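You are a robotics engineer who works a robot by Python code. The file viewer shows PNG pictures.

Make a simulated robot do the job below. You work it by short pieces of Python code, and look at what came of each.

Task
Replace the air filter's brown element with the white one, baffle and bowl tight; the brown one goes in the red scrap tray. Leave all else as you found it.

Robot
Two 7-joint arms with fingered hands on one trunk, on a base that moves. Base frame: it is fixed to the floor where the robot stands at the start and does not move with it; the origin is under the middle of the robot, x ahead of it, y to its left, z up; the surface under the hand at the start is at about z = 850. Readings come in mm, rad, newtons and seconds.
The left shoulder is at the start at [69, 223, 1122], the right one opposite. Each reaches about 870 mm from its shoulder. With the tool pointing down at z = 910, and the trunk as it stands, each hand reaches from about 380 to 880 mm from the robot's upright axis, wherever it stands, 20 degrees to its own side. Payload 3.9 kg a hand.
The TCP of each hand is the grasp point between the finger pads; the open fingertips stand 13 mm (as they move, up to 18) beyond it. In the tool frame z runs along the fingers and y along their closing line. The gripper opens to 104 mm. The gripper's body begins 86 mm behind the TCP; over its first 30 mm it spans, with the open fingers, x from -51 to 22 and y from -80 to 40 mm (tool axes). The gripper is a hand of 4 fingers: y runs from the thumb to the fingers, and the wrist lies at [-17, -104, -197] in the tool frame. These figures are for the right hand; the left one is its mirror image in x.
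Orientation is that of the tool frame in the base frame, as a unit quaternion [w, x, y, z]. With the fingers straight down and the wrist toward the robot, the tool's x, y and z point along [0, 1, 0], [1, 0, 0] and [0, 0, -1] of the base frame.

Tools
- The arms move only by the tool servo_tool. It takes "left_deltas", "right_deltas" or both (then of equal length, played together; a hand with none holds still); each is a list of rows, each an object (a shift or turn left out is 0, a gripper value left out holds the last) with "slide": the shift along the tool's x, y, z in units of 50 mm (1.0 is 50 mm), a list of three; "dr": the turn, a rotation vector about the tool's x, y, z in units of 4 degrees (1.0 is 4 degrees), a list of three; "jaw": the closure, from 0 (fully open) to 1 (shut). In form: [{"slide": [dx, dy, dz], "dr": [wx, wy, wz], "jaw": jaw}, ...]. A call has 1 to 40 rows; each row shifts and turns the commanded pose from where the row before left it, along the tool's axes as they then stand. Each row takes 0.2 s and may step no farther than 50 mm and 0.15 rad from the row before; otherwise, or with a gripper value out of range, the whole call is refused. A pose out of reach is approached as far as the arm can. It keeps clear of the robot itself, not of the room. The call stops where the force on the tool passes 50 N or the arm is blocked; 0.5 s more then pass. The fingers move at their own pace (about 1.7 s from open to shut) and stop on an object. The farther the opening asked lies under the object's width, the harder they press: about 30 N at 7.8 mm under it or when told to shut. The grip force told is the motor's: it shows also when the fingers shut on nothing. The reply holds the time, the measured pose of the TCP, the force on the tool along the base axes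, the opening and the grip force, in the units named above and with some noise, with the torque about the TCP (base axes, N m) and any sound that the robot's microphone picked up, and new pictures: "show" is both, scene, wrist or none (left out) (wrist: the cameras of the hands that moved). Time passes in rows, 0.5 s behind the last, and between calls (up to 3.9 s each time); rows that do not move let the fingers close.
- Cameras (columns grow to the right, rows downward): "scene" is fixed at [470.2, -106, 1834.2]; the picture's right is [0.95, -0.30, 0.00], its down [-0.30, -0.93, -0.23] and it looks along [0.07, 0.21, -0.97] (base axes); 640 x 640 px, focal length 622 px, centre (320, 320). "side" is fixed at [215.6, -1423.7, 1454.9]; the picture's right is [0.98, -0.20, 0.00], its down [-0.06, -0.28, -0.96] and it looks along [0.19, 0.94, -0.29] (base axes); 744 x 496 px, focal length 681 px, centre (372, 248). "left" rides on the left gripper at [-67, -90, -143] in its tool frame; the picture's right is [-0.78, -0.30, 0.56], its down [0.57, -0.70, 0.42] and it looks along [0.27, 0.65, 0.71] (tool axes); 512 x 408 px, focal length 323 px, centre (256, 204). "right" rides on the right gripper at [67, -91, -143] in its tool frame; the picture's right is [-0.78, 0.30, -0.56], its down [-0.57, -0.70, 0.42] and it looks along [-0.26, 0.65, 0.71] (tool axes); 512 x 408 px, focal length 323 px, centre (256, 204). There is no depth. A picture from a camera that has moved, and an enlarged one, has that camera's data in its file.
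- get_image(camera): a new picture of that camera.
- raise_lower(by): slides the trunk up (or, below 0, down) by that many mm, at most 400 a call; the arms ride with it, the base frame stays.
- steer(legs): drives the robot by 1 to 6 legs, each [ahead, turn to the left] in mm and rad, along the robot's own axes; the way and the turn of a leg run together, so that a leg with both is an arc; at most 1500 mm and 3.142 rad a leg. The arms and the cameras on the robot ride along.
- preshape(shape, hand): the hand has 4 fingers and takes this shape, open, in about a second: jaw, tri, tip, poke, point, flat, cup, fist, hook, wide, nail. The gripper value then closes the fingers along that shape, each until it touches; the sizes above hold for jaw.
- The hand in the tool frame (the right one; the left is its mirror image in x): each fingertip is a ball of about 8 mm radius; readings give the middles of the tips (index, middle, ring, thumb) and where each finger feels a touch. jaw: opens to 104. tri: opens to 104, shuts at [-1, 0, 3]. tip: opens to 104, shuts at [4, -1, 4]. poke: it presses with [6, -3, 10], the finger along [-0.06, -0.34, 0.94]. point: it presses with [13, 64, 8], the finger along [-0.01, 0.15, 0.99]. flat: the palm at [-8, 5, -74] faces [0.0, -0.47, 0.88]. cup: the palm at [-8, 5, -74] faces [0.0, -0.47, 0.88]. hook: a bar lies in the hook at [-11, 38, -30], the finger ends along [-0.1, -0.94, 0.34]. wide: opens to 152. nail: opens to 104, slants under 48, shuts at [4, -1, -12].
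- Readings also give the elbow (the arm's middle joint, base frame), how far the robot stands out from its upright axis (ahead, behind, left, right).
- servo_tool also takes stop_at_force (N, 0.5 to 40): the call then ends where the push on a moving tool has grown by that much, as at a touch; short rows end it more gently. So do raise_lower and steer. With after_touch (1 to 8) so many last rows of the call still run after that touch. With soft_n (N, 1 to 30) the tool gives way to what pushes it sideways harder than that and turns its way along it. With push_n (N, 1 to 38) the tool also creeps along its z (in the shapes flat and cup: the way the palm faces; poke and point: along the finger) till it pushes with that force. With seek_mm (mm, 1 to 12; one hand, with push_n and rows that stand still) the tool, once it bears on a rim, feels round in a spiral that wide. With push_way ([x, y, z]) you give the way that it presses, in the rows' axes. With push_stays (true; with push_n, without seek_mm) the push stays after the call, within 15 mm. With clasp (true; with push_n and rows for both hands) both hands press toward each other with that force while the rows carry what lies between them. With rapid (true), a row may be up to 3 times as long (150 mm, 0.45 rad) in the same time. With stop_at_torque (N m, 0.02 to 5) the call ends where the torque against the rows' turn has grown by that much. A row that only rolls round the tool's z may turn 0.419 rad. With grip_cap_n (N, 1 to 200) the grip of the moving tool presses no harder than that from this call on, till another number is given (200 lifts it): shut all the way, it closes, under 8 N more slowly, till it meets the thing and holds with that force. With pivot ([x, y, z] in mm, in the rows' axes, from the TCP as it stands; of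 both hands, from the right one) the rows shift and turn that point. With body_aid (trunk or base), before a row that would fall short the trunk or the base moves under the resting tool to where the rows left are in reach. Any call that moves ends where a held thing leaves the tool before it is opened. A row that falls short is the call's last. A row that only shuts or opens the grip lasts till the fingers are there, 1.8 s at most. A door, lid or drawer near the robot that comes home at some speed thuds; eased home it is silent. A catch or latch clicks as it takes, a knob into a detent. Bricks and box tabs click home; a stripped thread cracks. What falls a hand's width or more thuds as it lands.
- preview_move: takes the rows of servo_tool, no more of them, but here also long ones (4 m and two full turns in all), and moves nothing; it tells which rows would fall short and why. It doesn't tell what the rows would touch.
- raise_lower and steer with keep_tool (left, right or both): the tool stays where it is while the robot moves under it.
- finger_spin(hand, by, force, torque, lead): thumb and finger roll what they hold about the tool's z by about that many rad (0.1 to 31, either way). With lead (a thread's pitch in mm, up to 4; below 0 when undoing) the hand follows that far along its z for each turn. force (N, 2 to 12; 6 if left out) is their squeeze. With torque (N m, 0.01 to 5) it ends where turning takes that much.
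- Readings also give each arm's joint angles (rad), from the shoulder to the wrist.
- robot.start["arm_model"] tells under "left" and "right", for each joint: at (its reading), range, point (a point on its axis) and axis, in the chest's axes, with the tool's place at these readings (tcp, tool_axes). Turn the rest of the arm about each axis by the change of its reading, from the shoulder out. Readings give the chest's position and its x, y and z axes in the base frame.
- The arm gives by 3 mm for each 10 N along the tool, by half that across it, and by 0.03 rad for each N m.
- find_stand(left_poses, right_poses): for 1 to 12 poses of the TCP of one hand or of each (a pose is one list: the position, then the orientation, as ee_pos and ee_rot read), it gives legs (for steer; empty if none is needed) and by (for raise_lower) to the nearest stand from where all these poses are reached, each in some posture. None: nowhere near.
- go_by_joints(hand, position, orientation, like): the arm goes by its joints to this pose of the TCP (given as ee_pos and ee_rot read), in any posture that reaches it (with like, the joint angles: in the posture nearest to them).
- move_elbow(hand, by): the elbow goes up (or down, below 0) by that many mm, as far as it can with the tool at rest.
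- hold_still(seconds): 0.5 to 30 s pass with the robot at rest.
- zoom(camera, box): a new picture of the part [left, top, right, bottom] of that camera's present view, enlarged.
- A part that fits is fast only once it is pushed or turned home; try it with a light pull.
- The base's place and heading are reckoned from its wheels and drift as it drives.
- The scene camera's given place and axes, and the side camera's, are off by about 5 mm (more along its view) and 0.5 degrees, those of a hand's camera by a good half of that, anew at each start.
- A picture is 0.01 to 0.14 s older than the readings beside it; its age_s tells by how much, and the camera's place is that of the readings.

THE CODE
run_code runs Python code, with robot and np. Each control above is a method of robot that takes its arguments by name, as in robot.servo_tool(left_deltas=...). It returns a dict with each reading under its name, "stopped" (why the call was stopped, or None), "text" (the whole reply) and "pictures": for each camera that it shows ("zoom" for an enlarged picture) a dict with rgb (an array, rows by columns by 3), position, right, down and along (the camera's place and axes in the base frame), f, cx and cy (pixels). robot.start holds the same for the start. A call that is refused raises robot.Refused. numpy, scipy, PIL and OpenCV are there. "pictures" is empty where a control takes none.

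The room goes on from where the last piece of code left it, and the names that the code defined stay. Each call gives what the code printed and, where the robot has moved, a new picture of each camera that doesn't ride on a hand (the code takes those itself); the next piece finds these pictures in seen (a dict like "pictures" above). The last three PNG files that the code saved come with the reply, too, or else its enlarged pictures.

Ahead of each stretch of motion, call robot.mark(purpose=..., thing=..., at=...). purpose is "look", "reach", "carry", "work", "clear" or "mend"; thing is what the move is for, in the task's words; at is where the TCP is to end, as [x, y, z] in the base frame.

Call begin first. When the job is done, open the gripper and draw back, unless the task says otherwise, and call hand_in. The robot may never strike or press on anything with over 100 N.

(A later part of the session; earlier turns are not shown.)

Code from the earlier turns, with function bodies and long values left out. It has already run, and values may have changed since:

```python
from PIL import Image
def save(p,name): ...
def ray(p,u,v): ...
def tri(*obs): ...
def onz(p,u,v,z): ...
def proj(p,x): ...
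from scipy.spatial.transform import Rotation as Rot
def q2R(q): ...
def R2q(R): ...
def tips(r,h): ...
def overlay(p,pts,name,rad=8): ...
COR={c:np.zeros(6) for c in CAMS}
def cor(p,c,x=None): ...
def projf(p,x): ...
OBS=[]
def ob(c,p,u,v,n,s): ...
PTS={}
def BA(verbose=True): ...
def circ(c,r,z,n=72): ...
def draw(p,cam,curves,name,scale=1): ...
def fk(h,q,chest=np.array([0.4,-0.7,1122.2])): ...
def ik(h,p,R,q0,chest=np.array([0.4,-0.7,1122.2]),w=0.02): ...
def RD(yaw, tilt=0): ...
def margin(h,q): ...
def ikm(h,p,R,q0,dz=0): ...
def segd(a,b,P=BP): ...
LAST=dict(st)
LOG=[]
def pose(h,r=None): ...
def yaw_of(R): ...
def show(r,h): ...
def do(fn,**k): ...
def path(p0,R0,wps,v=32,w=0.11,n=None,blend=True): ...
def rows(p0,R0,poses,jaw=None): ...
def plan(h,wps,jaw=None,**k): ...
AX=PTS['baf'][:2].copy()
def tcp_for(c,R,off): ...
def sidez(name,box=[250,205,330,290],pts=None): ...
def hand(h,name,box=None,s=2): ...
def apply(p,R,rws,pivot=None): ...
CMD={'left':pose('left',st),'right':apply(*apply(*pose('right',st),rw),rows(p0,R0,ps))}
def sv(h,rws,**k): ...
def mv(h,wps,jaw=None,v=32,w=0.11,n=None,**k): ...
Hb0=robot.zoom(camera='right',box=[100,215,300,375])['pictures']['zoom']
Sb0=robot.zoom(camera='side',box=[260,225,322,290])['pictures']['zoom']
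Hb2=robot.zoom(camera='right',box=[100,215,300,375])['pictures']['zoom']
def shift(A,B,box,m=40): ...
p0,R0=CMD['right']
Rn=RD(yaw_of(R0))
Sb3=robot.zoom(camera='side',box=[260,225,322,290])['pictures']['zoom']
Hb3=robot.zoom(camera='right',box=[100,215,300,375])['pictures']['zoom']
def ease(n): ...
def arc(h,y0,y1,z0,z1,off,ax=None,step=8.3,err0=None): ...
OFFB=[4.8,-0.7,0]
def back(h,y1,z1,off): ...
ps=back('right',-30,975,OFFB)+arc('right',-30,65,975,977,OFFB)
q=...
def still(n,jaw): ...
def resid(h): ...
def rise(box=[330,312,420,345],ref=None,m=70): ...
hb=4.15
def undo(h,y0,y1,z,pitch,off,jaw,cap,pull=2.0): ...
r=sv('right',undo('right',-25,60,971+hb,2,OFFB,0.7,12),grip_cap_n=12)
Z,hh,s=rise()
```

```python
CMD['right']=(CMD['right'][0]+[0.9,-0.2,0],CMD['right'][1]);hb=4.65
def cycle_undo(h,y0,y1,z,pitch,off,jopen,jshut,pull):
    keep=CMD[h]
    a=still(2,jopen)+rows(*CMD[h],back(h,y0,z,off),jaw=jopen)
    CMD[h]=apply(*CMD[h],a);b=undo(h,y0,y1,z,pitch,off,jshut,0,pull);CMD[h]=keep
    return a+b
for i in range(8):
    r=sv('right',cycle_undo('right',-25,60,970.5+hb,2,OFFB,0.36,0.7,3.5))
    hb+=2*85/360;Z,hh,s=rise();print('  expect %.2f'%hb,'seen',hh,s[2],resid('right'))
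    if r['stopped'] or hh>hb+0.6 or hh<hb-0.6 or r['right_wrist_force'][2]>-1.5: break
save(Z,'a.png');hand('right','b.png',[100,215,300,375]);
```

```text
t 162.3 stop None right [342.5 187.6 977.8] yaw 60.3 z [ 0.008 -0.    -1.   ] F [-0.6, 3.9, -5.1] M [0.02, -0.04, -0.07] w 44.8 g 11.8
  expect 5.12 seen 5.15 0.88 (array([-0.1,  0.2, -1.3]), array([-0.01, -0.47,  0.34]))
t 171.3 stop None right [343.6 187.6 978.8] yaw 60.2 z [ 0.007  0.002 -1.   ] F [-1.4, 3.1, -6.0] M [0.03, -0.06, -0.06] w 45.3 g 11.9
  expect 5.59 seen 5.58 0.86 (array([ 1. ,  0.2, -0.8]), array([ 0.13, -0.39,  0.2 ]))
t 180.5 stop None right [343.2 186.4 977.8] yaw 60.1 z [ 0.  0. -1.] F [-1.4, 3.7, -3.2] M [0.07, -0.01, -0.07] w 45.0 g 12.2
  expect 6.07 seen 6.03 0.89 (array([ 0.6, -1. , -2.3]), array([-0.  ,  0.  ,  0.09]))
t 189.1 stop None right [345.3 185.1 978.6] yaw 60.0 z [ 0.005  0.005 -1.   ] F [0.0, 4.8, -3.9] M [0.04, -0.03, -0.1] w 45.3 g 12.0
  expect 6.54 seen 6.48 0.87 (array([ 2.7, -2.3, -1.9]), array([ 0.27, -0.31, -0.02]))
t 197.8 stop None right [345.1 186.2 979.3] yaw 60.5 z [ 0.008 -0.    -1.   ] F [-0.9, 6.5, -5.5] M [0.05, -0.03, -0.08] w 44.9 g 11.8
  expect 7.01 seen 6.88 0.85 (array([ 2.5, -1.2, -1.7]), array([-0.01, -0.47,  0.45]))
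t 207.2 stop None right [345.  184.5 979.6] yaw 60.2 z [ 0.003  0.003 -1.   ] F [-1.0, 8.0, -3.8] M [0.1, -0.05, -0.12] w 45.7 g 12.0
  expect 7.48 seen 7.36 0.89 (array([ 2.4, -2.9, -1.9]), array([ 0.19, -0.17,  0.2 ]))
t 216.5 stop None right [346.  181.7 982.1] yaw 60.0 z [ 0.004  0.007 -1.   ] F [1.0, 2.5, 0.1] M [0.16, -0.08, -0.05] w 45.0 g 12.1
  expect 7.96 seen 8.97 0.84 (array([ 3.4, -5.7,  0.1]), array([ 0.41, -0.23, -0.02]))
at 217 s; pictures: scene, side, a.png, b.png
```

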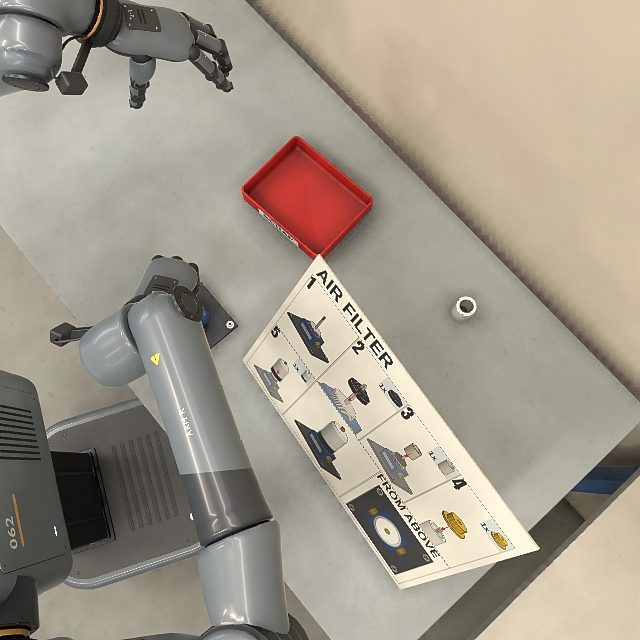

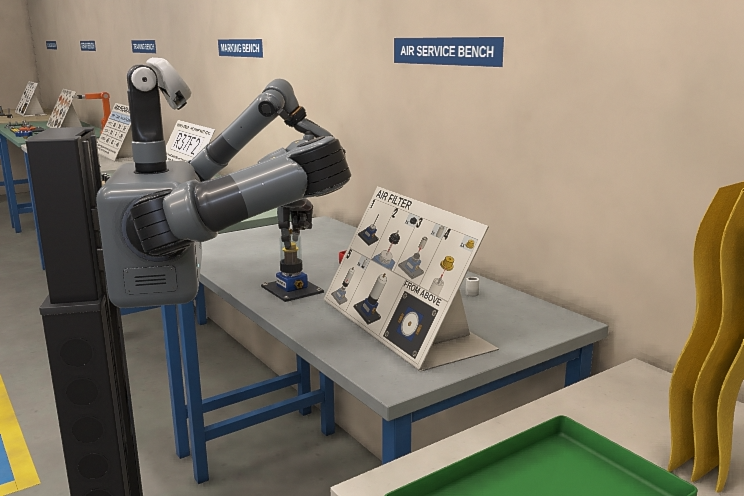

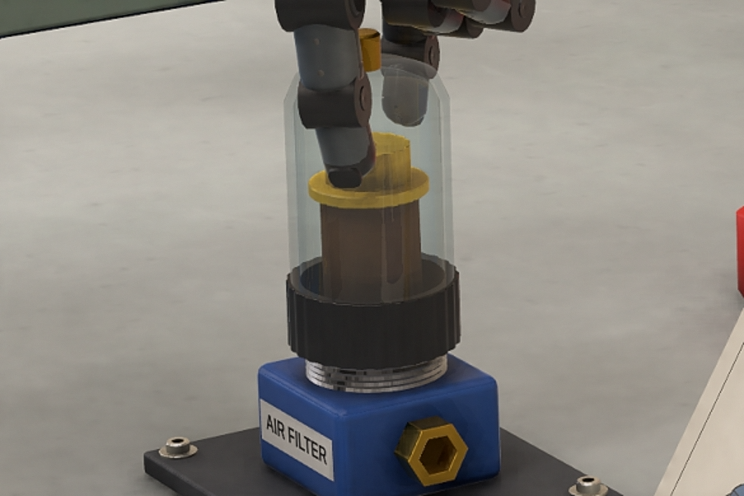

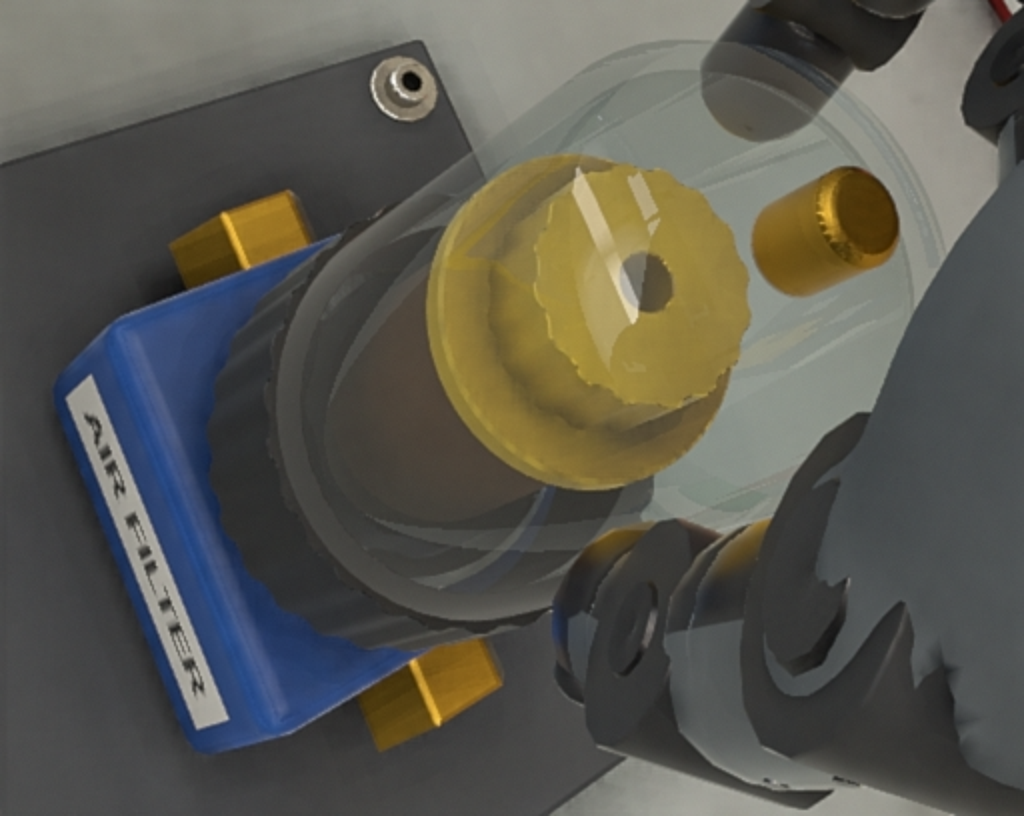

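```python
for fn,t in LOG[-12:]:
    d=dict(l.split(': ',1) for l in t.split('\n') if ': ' in l)
    print(fn,d['time'],d['robot x, y, heading'],d['chest position'],d['left_ee_pos'],d['right_ee_pos'],d['right_elbow'],d['trunk travel left (down, up)'])
print(LOG[-1][1])
print(CMD['right'][0])
Z=robot.zoom(camera='side',box=[260,225,322,290])['pictures']['zoom']
Hq=robot.zoom(camera='right',box=[100,215,300,375])['pictures']['zoom']
print('drain top',tri((cor(Z,'side'),369,31),(cor(Hq,'right'),864/2,217/2)))
print('baffle hole by hand cam',onz(cor(Hq,'right'),647/2,283/2,971.3), onz(cor(Hq,'right'),412/2,81/2,862.9),PTS['s4'])
```

```text
finger_spin 77.6 [0.6, 0.1, -0.003] [1.8, 0.6, 1119.1] [444.1, 413.5, 1115.8] [338.6, 188.3, 977.2] [366.0, -200.1, 1231.6] [-573.0, 367.0]
servo_tool 78.3 [0.6, 0.1, -0.003] [2.0, 0.4, 1119.1] [444.3, 413.2, 1115.9] [338.7, 187.3, 973.9] [366.0, -203.0, 1229.0] [-573.0, 367.0]
finger_spin 146.6 [0.6, 0.1, -0.003] [1.8, 0.6, 1119.1] [444.1, 413.5, 1115.8] [337.0, 189.9, 980.3] [371.4, -241.1, 1213.2] [-573.0, 367.0]
servo_tool 149.6 [0.6, 0.1, -0.003] [0.5, 1.1, 1121.5] [444.2, 413.4, 1115.9] [337.8, 183.6, 976.1] [323.1, -101.6, 1276.2] [-573.0, 367.0]
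servo_tool 153.7 [0.6, 0.1, -0.003] [0.3, 0.6, 1120.1] [444.7, 413.1, 1115.2] [343.6, 187.8, 976.4] [365.0, -242.7, 1242.4] [-573.0, 367.0]
servo_tool 162.3 [0.6, 0.1, -0.003] [0.5, 0.5, 1120.1] [444.9, 413.1, 1115.3] [342.5, 187.6, 977.8] [363.9, -245.7, 1240.7] [-573.0, 367.0]
servo_tool 171.3 [0.6, 0.1, -0.003] [0.6, 0.6, 1120.0] [445.0, 413.2, 1115.1] [343.6, 187.6, 978.8] [361.4, -243.5, 1238.2] [-574.0, 366.0]
servo_tool 180.5 [0.6, 0.1, -0.003] [0.4, 0.5, 1120.1] [444.8, 413.0, 1115.4] [343.2, 186.4, 977.8] [363.8, -246.8, 1240.3] [-574.0, 366.0]
servo_tool 189.1 [0.6, 0.1, -0.003] [0.4, 0.9, 1121.3] [445.2, 413.7, 1114.6] [345.3, 185.1, 978.6] [365.4, -246.8, 1235.0] [-573.0, 367.0]
servo_tool 197.8 [0.6, 0.1, -0.003] [0.3, 1.2, 1121.3] [445.1, 414.1, 1114.5] [345.1, 186.2, 979.3] [364.6, -244.7, 1235.1] [-573.0, 367.0]
servo_tool 207.2 [0.6, 0.1, -0.003] [0.8, 1.7, 1120.8] [444.9, 414.2, 1114.5] [345.0, 184.5, 979.6] [361.5, -250.2, 1239.6] [-574.0, 366.0]
servo_tool 216.5 [0.6, 0.1, -0.003] [-0.0, 0.6, 1120.4] [445.7, 413.1, 1115.7] [346.0, 181.7, 982.1] [363.4, -249.2, 1239.2] [-573.0, 367.0]
time: 216.5
left_ee_pos: [445.7, 413.1, 1115.7]
left_ee_rot: [0.0, 0.708, 0.706, -0.001]
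left_wrist_force: [0.2, -0.6, -0.3]
left_moment: [0.05, 0.0, 0.0]
left_gripper_width: 103.6
left_grasp_force: 0.1
left_shape: jaw
left_fingertips: [[-12.6, 59.3, 3.0], [11.5, 60.2, 3.8], [34.8, 60.1, -0.1], [-0.2, -59.9, 1.1]]
left_joint angles: [-0.028, 1.361, 0.709, 2.211, 1.459, -1.686, 0.494]
left_elbow: [87.1, 509.4, 1076.5]
right_ee_pos: [346.0, 181.7, 982.1]
right_ee_rot: [0.001, 0.259, 0.966, 0.004]
right_wrist_force: [1.0, 2.5, 0.1]
right_moment: [0.16, -0.08, -0.05]
right_gripper_width: 45.0
right_grasp_force: 12.1
right_shape: tip
right_fingertips: [[8.5, 28.7, 4.6], [-10.9, -3.5, -57.3], [-29.7, -4.4, -64.5], [-0.3, -33.1, 3.2]]
right_touch: [[9.3, 24.0, 4.0], -, -, [0.8, -26.9, 3.3]]
right_joint angles: [1.833, 0.614, -1.372, 1.916, -1.71, 0.93, -2.356]
right_elbow: [363.4, -249.2, 1239.2]
right joints allow a turn about the tool's z of: [1.745, -0.349]
trunk travel left (down, up): [-573.0, 367.0]
robot x, y, heading: [0.6, 0.1, -0.003]
stands out: [522.0, 235.0, 581.0, 309.0]
chest position: [-0.0, 0.6, 1120.4]
chest axes: [[1.0, -0.0003, -0.0004], [0.0003, 1.0, -0.0003], [0.0004, 0.0003, 1.0]]
[342.62292832 187.39879592 981.95555556]
drain top (array([ 339.7,  184.4, 1010.3]), [0.7, 0.7])
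baffle hole by hand cam [338.6 189.3 971.3] [358.9 259.2 862.9] [358.1418534  258.99838621 862.86890988]
at 217 s; pictures: 084_zoom.png, 085_zoom.png
```

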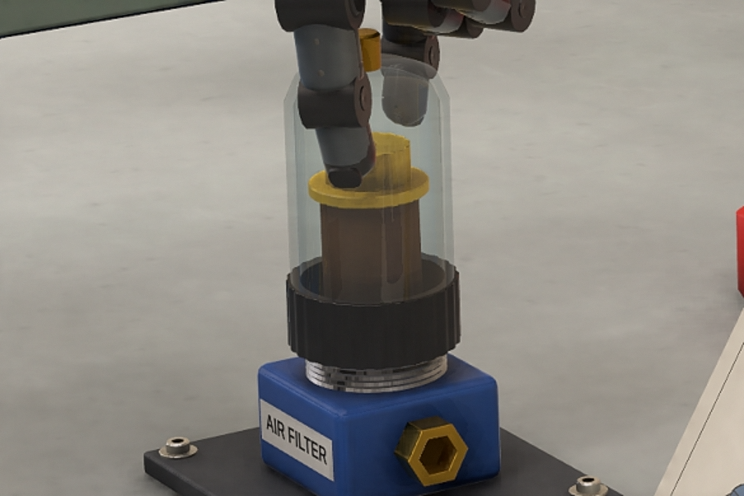

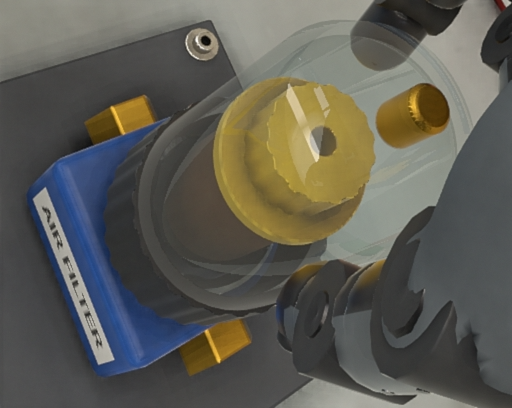

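```python
def sync(h,g=1.0,z=False):
    d=(pose(h)[0]-CMD[h][0])*g
    if not z: d[2]=0
    CMD[h]=(CMD[h][0]+d,CMD[h][1])
sync('right');CMD['right']=(CMD['right'][0]+[0,-0.4,0],CMD['right'][1])
BOWL_SPOT=np.array([352.,28.])
robot.mark(purpose='carry',thing='bowl',at=[356,25,928])
R6=RD(60)
r=mv('right',[(tcp_for(np.r_[AX,985],R6,OFFB),R6),(tcp_for(np.r_[AX,1003],R6,OFFB),R6)],v=6,n=5);print(resid('right'))
Z=robot.zoom(camera='side',box=[260,215,322,280])['pictures']['zoom']
Hq=robot.zoom(camera='right',box=[100,215,300,375])['pictures']['zoom']
dz=pose('right')[0][2]-982.1+9
cs=[circ(AX,28,916.5+dz),circ(AX,28,895.5+dz),circ(AX,4.5,999.5+dz)]
draw(Z,'side',cs,'a.png',1.5);draw(Hq,'right',cs,'b.png',2)
```

```text
t 218.1 stop None right [ 342.8  186.8 1003.4] yaw 60.1 z [ 0.002 -0.001 -1.   ] F [0.5, -0.4, -0.6] M [0.0, 0.0, 0.01] w 44.8 g 11.9
(array([ 0.2, -0.6,  0.4]), array([-0.03, -0.11,  0.09]))
at 218 s; pictures: scene, side, a.png, b.png
```

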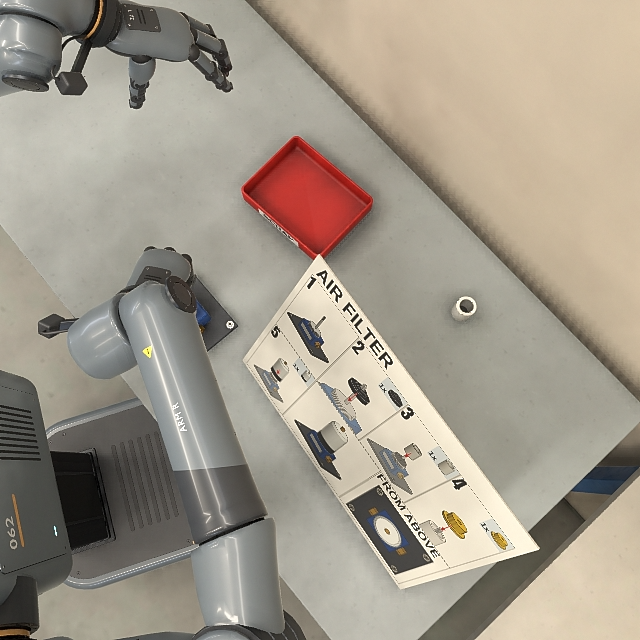

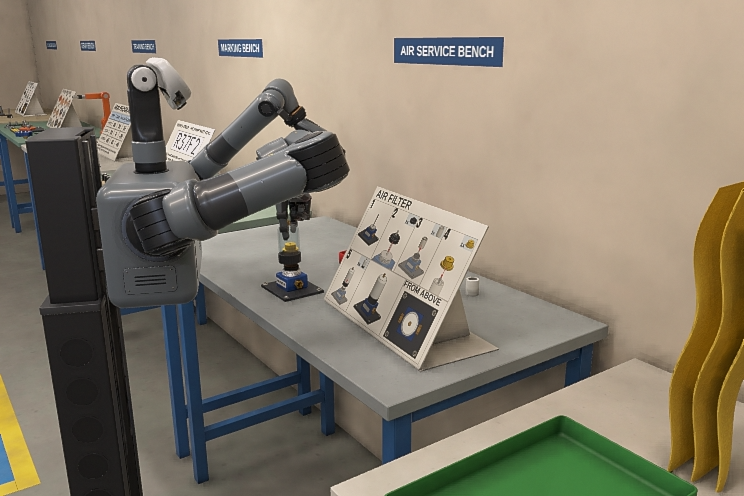

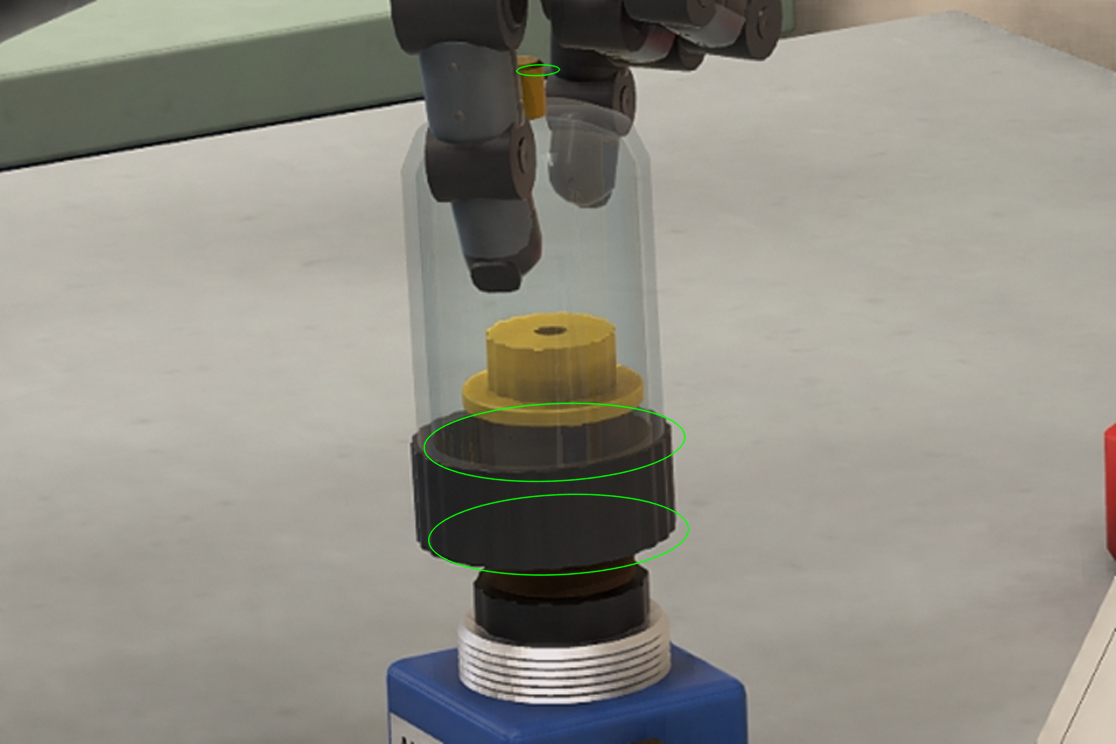

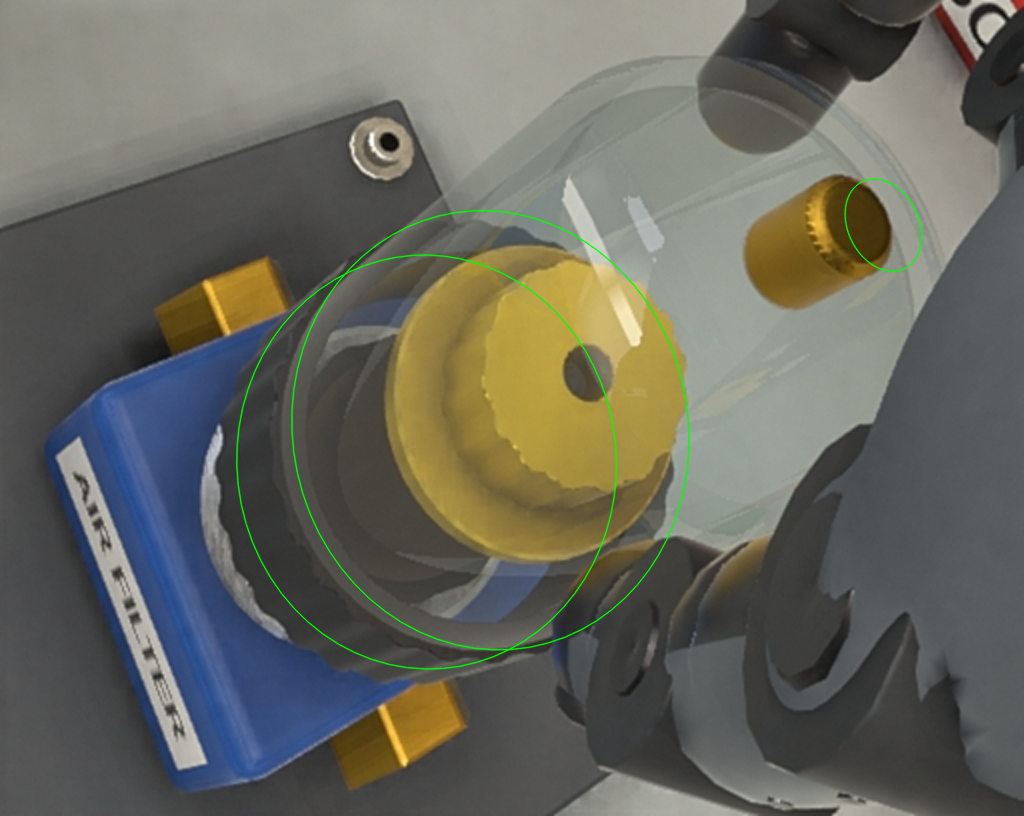

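```python
OFFH=[8.0,-0.4,0];R4=RD(35)
wps=[(tcp_for(np.r_[AX,1012],R6,OFFH),R6),(tcp_for(np.r_[AX,1035],R6,OFFH),R6),(tcp_for(np.r_[AX,1056],R6,OFFH),R6)]
ps=path(*CMD['right'],wps,v=14,n=6)
ps+=path(*ps[-1],[(tcp_for([340,160,1068],RD(56),OFFH),RD(56)),(tcp_for([346,90,1045],RD(46),OFFH),RD(46)),(tcp_for([352,36,985],RD(37),OFFH),RD(37)),(tcp_for(np.r_[BOWL_SPOT,934],R4,OFFH),R4)],v=26)
rr=rows(*CMD['right'],ps);pv=robot.preview_move(right_deltas=rr)['text'];print(len(rr),pv)
if pv.startswith('every row'):
    r=sv('right',rr);print(resid('right'),r['right_elbow'],r['right_joint angles'])
    sidez('a.png',[255,225,355,320]);hand('right','b.png')
```

```text
18 every row is in reach
right fingertips at the last pose, as now bent (base frame): [[374.0, 45.0, 930.0], [361.0, 11.0, 991.0], [370.0, -6.0, 998.0], [329.0, 1.0, 931.0]]
t 222.3 stop None right [355.4  20.9 934.4] yaw 35.3 z [-0.002  0.005 -1.   ] F [-0.2, -0.4, -1.0] M [0.02, 0.03, 0.01] w 44.7 g 11.9
(array([-1.5, -0.8,  0.4]), array([0.31, 0.1 , 0.33])) [313.0, -380.2, 1229.2] [1.714, 1.082, -1.436, 2.368, -1.953, 1.056, -1.925]
at 222 s; pictures: scene, side, a.png, b.png
```

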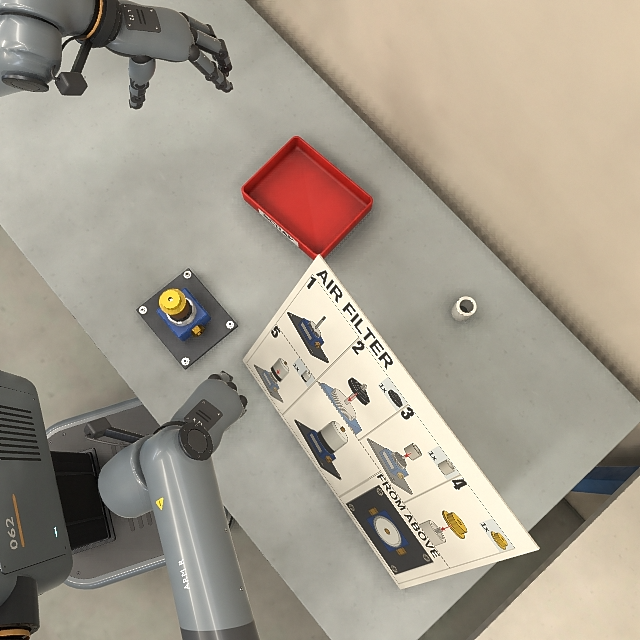

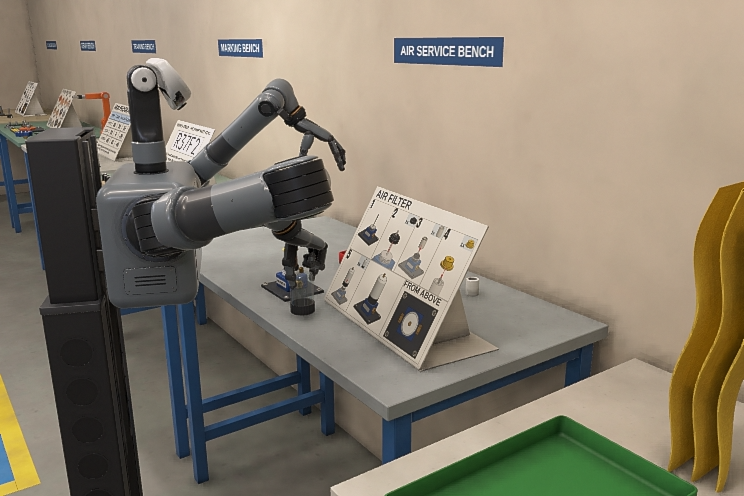

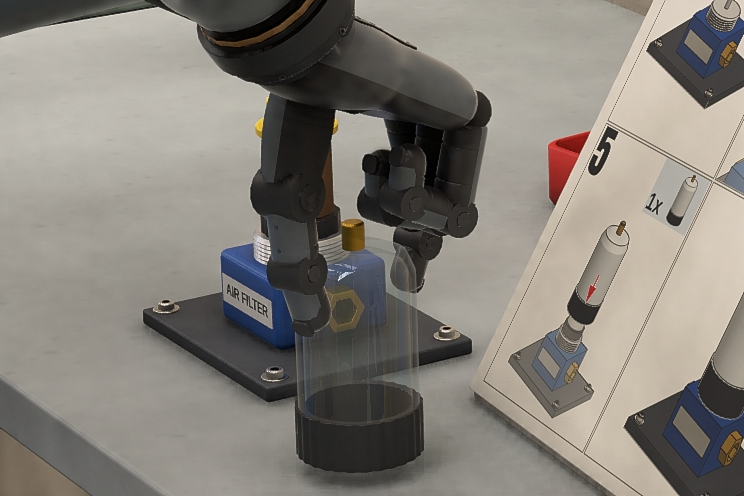

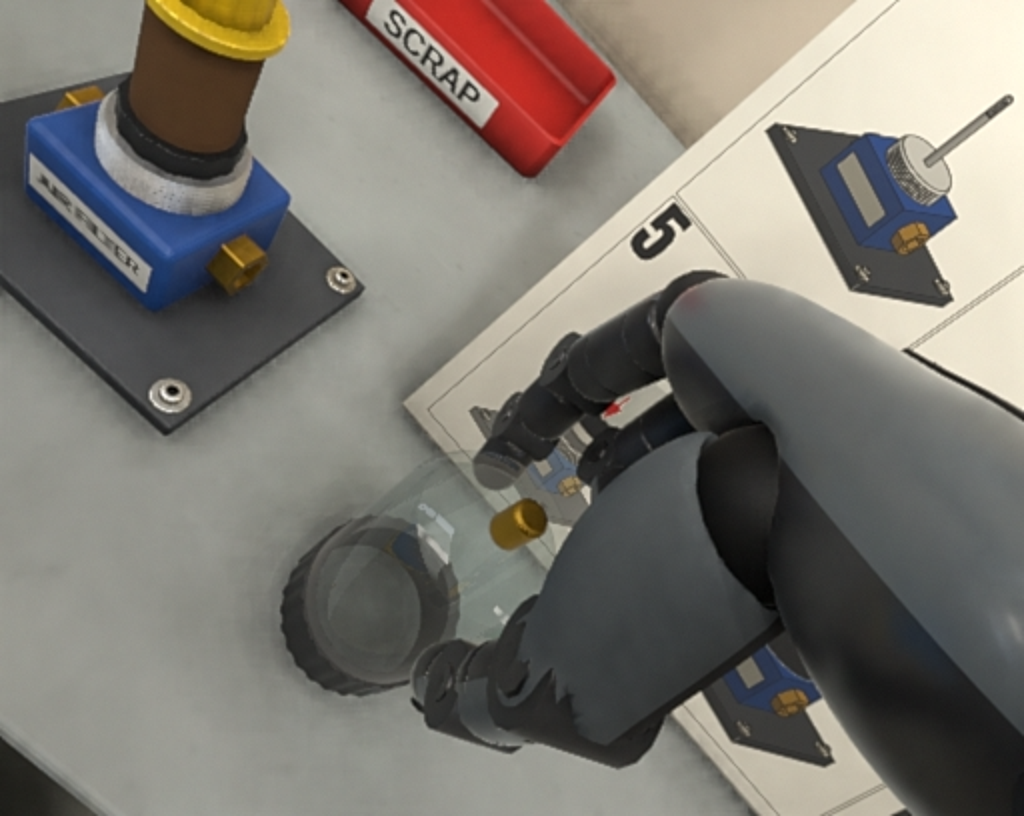

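```python
Tref=robot.zoom(camera='scene',box=[150,275,215,340])['pictures']['zoom']
Href=robot.zoom(camera='right',box=[0,0,200,160])['pictures']['zoom']
r=sv('right',[{'slide':[0,0,3/50]}]+[{'slide':[0,0,1.5/50]}]*8,stop_at_force=2.5)
sidez('a.png',[275,255,335,325]);save(Tref,'b.png')
```

```text
t 223.9 stop stopped in row 6 (right hand): the force on the tool changed by as much as was asked; the commanded pose now lies on the row's line, as far along as the tool got right [356.6  21.6 927.2] yaw 35.3 z [-0.002  0.005 -1.   ] F [-0.5, -0.5, 1.0] M [-0.03, -0.02, -0.03] w 45.0 g 11.6
at 224 s; pictures: scene, side, a.png, b.png
```

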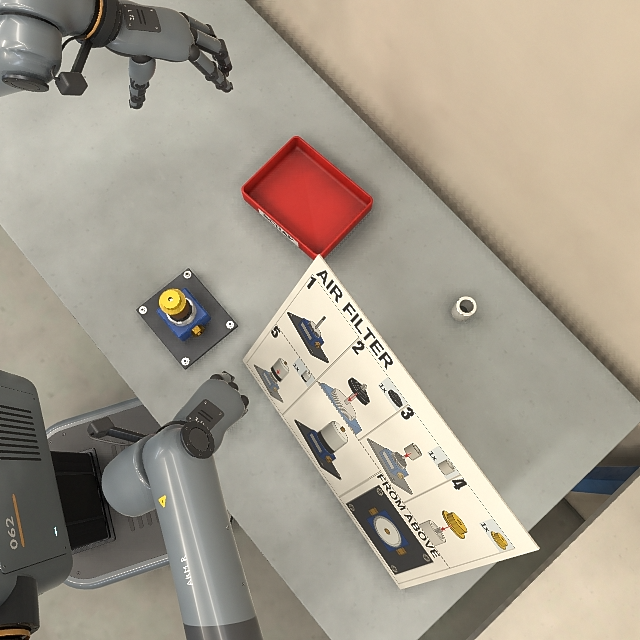

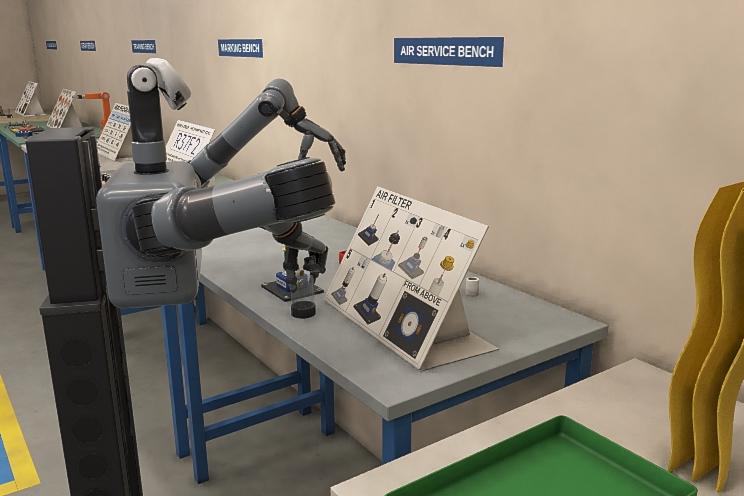

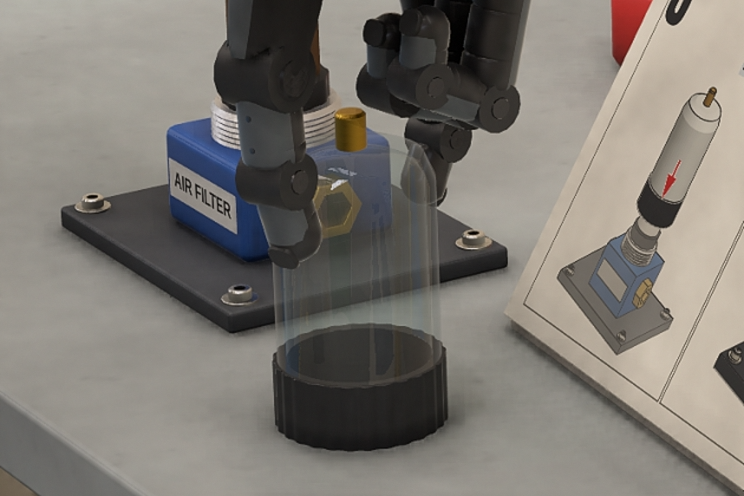

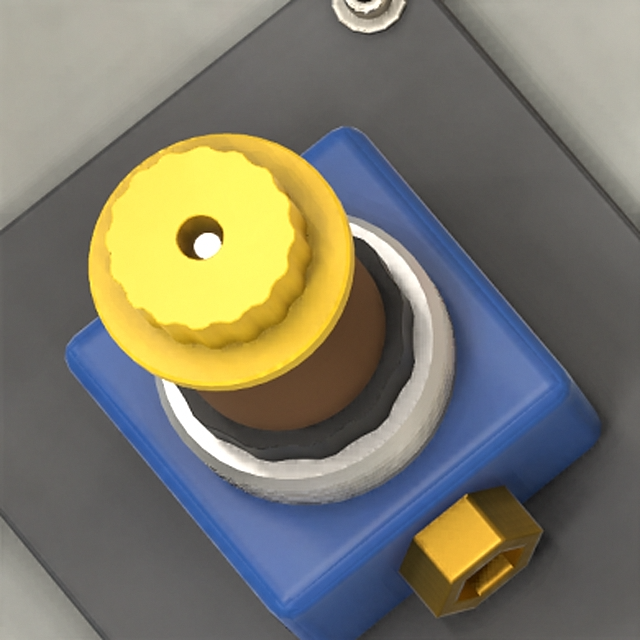

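```python
BOWLPOSE=pose('right');p0,R0=CMD['right']
robot.mark(purpose='clear',thing='bowl',at=(p0+[0,0,60]).tolist())
ps=path(p0,R0,[(p0+[0,0,55],R0)],v=22,n=4)
OFFK=[4.2,-0.9,0];R2=RD(-20)
ps2=path(*ps[-1],[([350,80,1012],RD(18)),(tcp_for([339,165,1008],RD(-10),OFFK),RD(-10)),(tcp_for(np.r_[AX,995],R2,OFFK),R2)],v=28,w=0.125)
r=sv('right',still(3,0.33)+rows(p0,R0,ps))
robot.mark(purpose='reach',thing='baffle',at=tcp_for(np.r_[AX,971.5],R2,OFFK).tolist())
r=sv('right',rows(*CMD['right'],ps2,jaw=[0.33]*4+[0.54]*(len(ps2)-4)));print(resid('right'),r['right_fingertips'])
Sk0=robot.zoom(camera='side',box=[260,225,322,290])['pictures']['zoom']
Hq=robot.zoom(camera='right',box=[100,215,300,375])['pictures']['zoom']
cs=[circ(AX,14,971.3),circ(AX,3.3,971.3),circ(AX,19.7,958.5)]
draw(Sk0,'side',cs,'a.png',1.5);draw(Hq,'right',cs,'b.png',2)
```

```text
t 226.6 stop None right [355.8  20.2 982.4] yaw 35.3 z [-0.002  0.005 -1.   ] F [1.2, 0.7, 0.4] M [0.05, 0.01, 0.01] w 72.5 g 0.1
t 229.0 stop None right [338.5 184.3 993.2] yaw -20.2 z [ 0.003 -0.008 -1.   ] F [-0.3, 1.4, -1.0] M [0.02, 0.0, -0.02] w 46.9 g 0.2
(array([ 1. , -0.6, -1.8]), array([-0.44, -0.17, -0.2 ])) [[9.0, 31.2, 4.2], [-10.1, -4.2, -45.6], [-30.5, -7.0, -54.3], [-0.4, -33.6, 2.6]]
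at 229 s; pictures: scene, side, a.png, b.png
```

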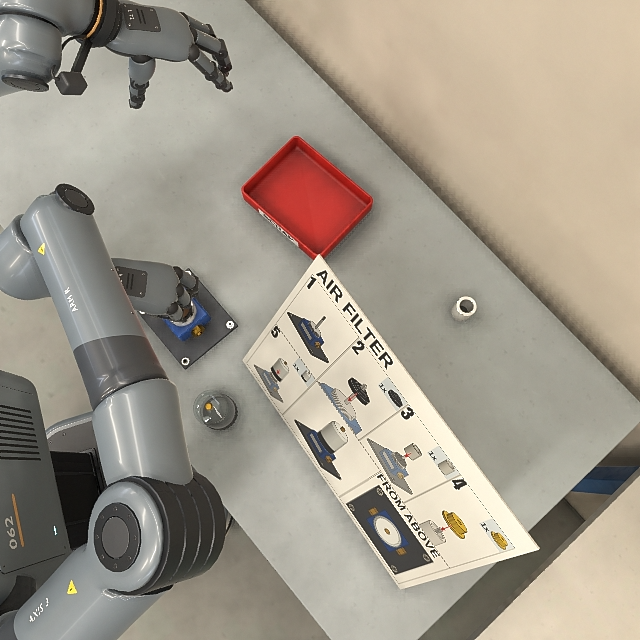

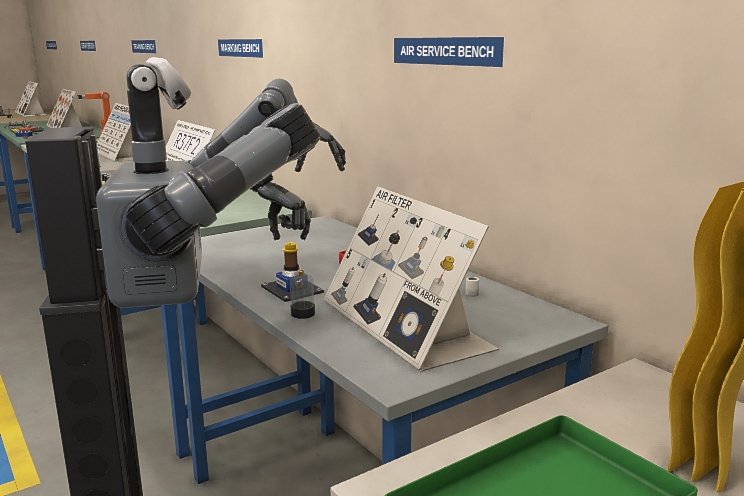

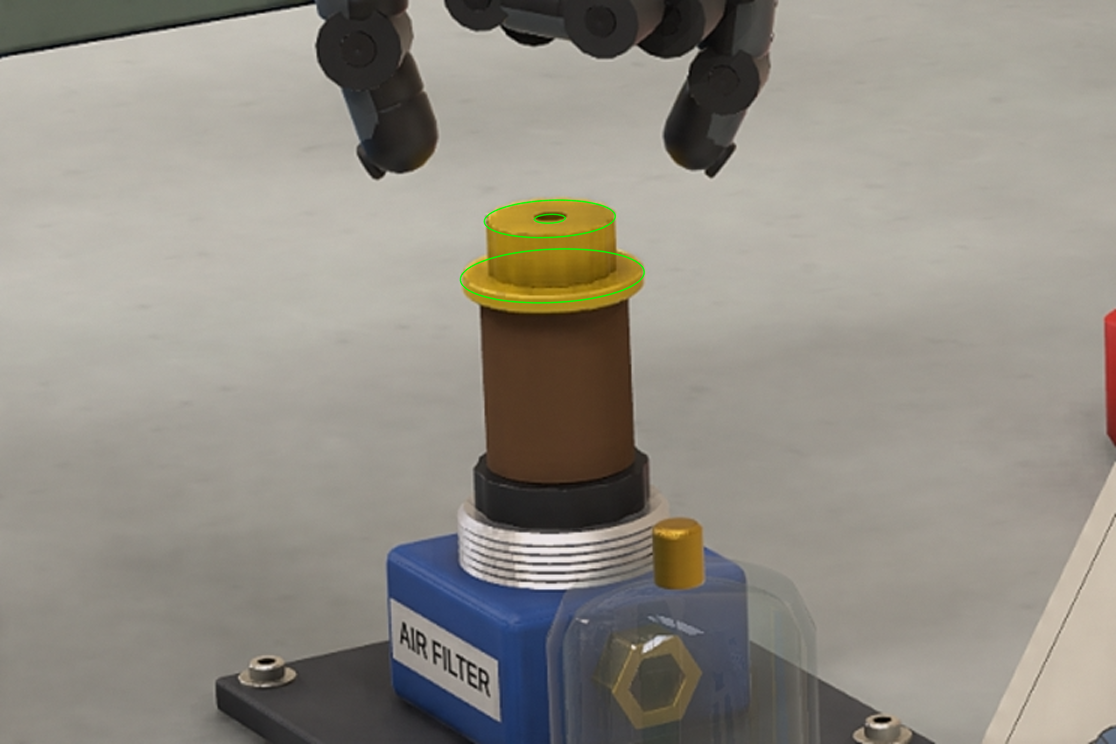

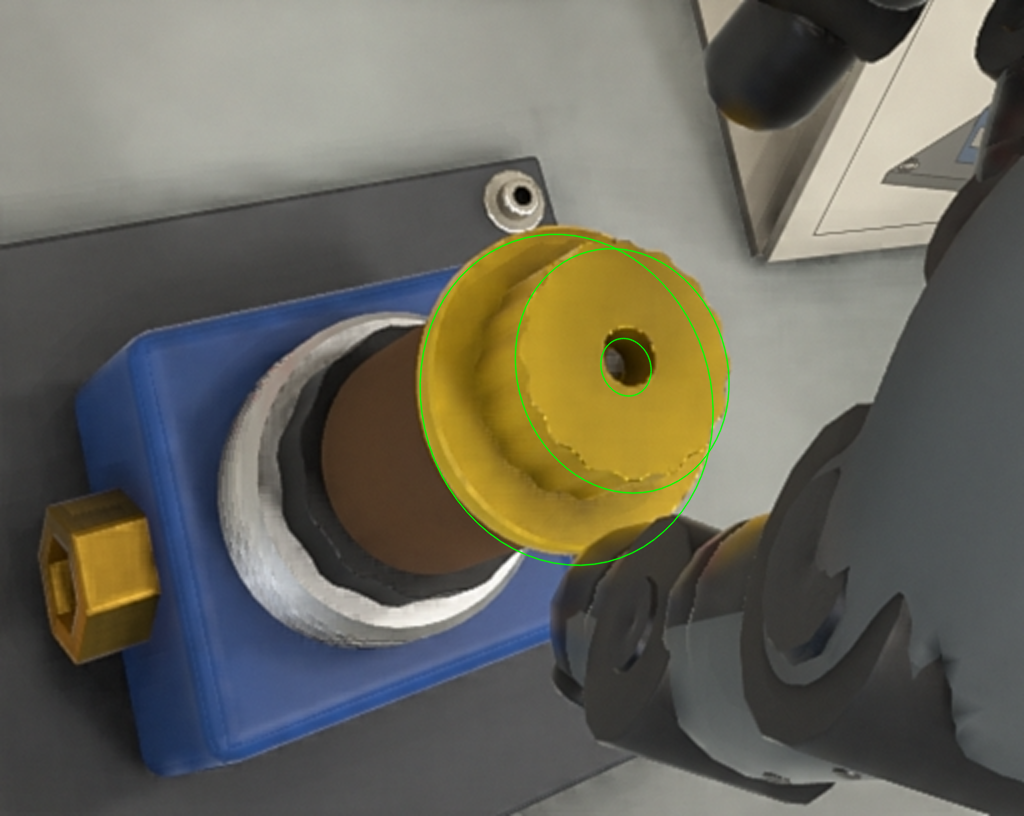

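```python
ob('right',Hq,629/2,357/2,'baf',2);ob('right',Hq,521/2,196/2,'s2',2.5)
ob('right',Hb0,364,153,'baf',2);ob('right',Hb0,85,36,'s4',2.5);ob('right',Hb3,362,175,'baf',2);ob('right',Hb3,240,62,'s4',2.5)
ob('right',Hb2,369,166,'baf',2);ob('right',Hb2,143,35,'s4',2.5)
ob('side',Sk0,550/1.5,217/1.5,'baf',1.5);ob('scene',Tref,200,238,'baf',2)
OBS[:]=[o for o in OBS if not(o[0]=='scene' and o[4]=='baf' and o[2]==229)]
BA(False);print(PTS['baf'],PTS['wt'],PTS['wb'],COR['right'])
AX=PTS['baf'][:2].copy()
sync('right',0.7);CMD['right']=(CMD['right'][0]+[0,0,-1.5],CMD['right'][1])
R2=RD(-22)
r=mv('right',[(tcp_for(np.r_[AX,971.0],R2,OFFK),R2)],v=10,jaw=0.6);print(resid('right'),r['right_fingertips'])
sidez('a.png',[265,222,317,274]);
```

```text
[338.15390989 189.0653519  971.5712127 ] [768.6225465   63.43586547 890.390923  ] [768.68462141  63.51315173 850.8482413 ] [ 2.21043497e+00 -4.42174582e+00  1.98294705e+00  1.11091075e-03
  4.21042889e-05 -9.70498590e-04]
t 230.1 stop None right [337.7 187.4 971.7] yaw -22.0 z [ 0.006 -0.001 -1.   ] F [-0.3, -0.5, 0.9] M [0.02, 0.0, -0.05] w 40.6 g 0.0
(array([0.3, 2.6, 0.7]), array([-0.06, -0.32, -0.02])) [[8.6, 27.8, 3.6], [-10.9, -3.8, -46.0], [-30.5, -7.0, -54.3], [-0.4, -29.3, 3.3]]
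at 230 s; pictures: scene, side, a.png
```

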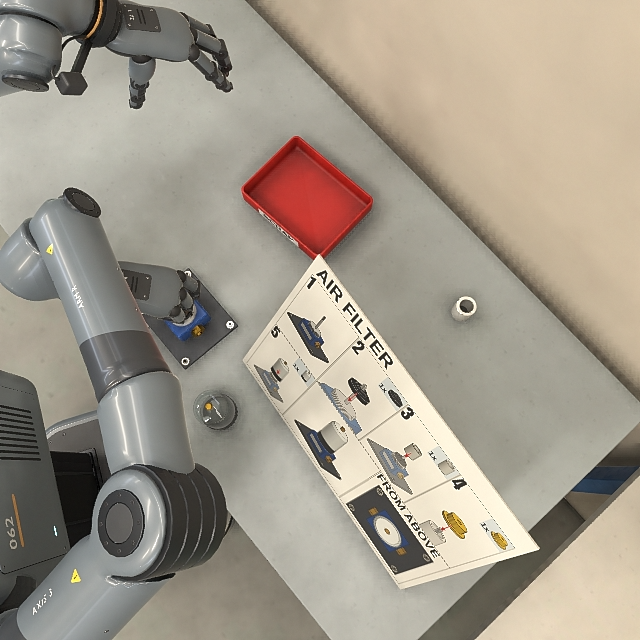

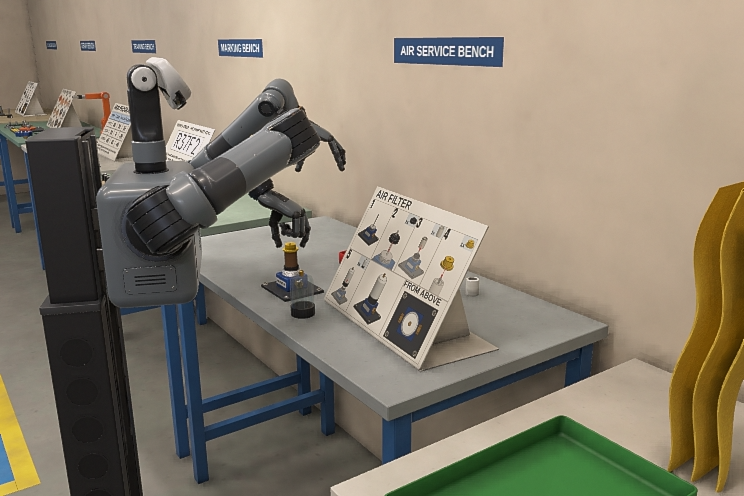

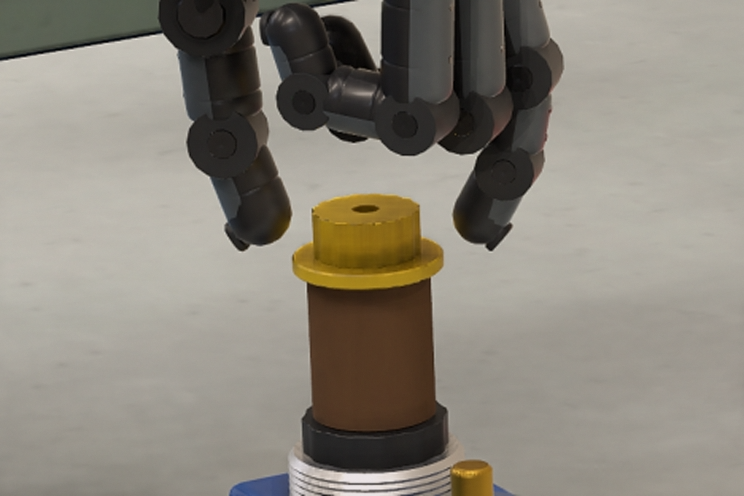

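```python
sync('right',0.7)
rr=rows(*CMD['right'],[(tcp_for(np.r_[AX,970.3],R2,OFFK),R2)],jaw=0.66)+still(4,0.95)
r=sv('right',rr,grip_cap_n=22);print(r['right_fingertips'],r.get('right_touch'))
Hk0=robot.zoom(camera='right',box=[160,225,290,330])['pictures']['zoom']
robot.mark(purpose='work',thing='baffle',at=CMD['right'][0].tolist())
best=0
for i in range(5):
    r=sv('right',[{'dr':[0,0,-0.5]}]*2,pivot=OFFK)
    m=-r['right_moment'][2]
    if r['stopped'] or m>0.8 or (i>1 and m<best-0.05): break
    best=max(best,m)
Hk1=robot.zoom(camera='right',box=[160,225,290,330])['pictures']['zoom']
Image.fromarray(np.hstack([Hk0['rgb'],Hk1['rgb']]).astype(np.uint8)).save('b.png')
sidez('a.png',[265,222,317,274]);print(resid('right'),r.get('right_touch'))
```

```text
t 232.1 stop None right [336.9 185.7 971.7] yaw -22.0 z [ 0.006 -0.001 -1.   ] F [-0.5, 2.2, 0.9] M [0.0, -0.06, 0.02] w 20.7 g 21.7
[[8.3, 16.8, 4.3], [-10.4, -4.4, -54.2], [-29.5, -6.9, -63.2], [-1.5, -18.4, 3.3]] [[6.1, 14.3, 5.6], None, None, [-2.4, -13.8, 2.8]]
t 232.8 stop None right [337.6 184.8 970.2] yaw -18.3 z [ 0.007 -0.01  -1.   ] F [-0.4, 3.8, -0.2] M [-0.01, -0.07, -0.08] w 20.6 g 22.3
t 233.5 stop None right [337.6 184.7 970.3] yaw -14.3 z [ 0.005 -0.004 -1.   ] F [-0.8, 1.6, -0.4] M [-0.01, -0.07, -0.05] w 20.6 g 22.0
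t 234.8 stop None right [337.9 184.9 970.3] yaw -10.5 z [ 0.004 -0.005 -1.   ] F [-1.2, -1.4, 0.0] M [0.02, -0.11, -0.01] w 20.4 g 22.1
(array([-0.4,  0.1,  0. ]), array([-0.26, -0.22, -0.46])) [[7.7, 13.3, 5.0], None, None, [-0.8, -13.6, 3.4]]
at 235 s; pictures: scene, side, b.png, a.png
```

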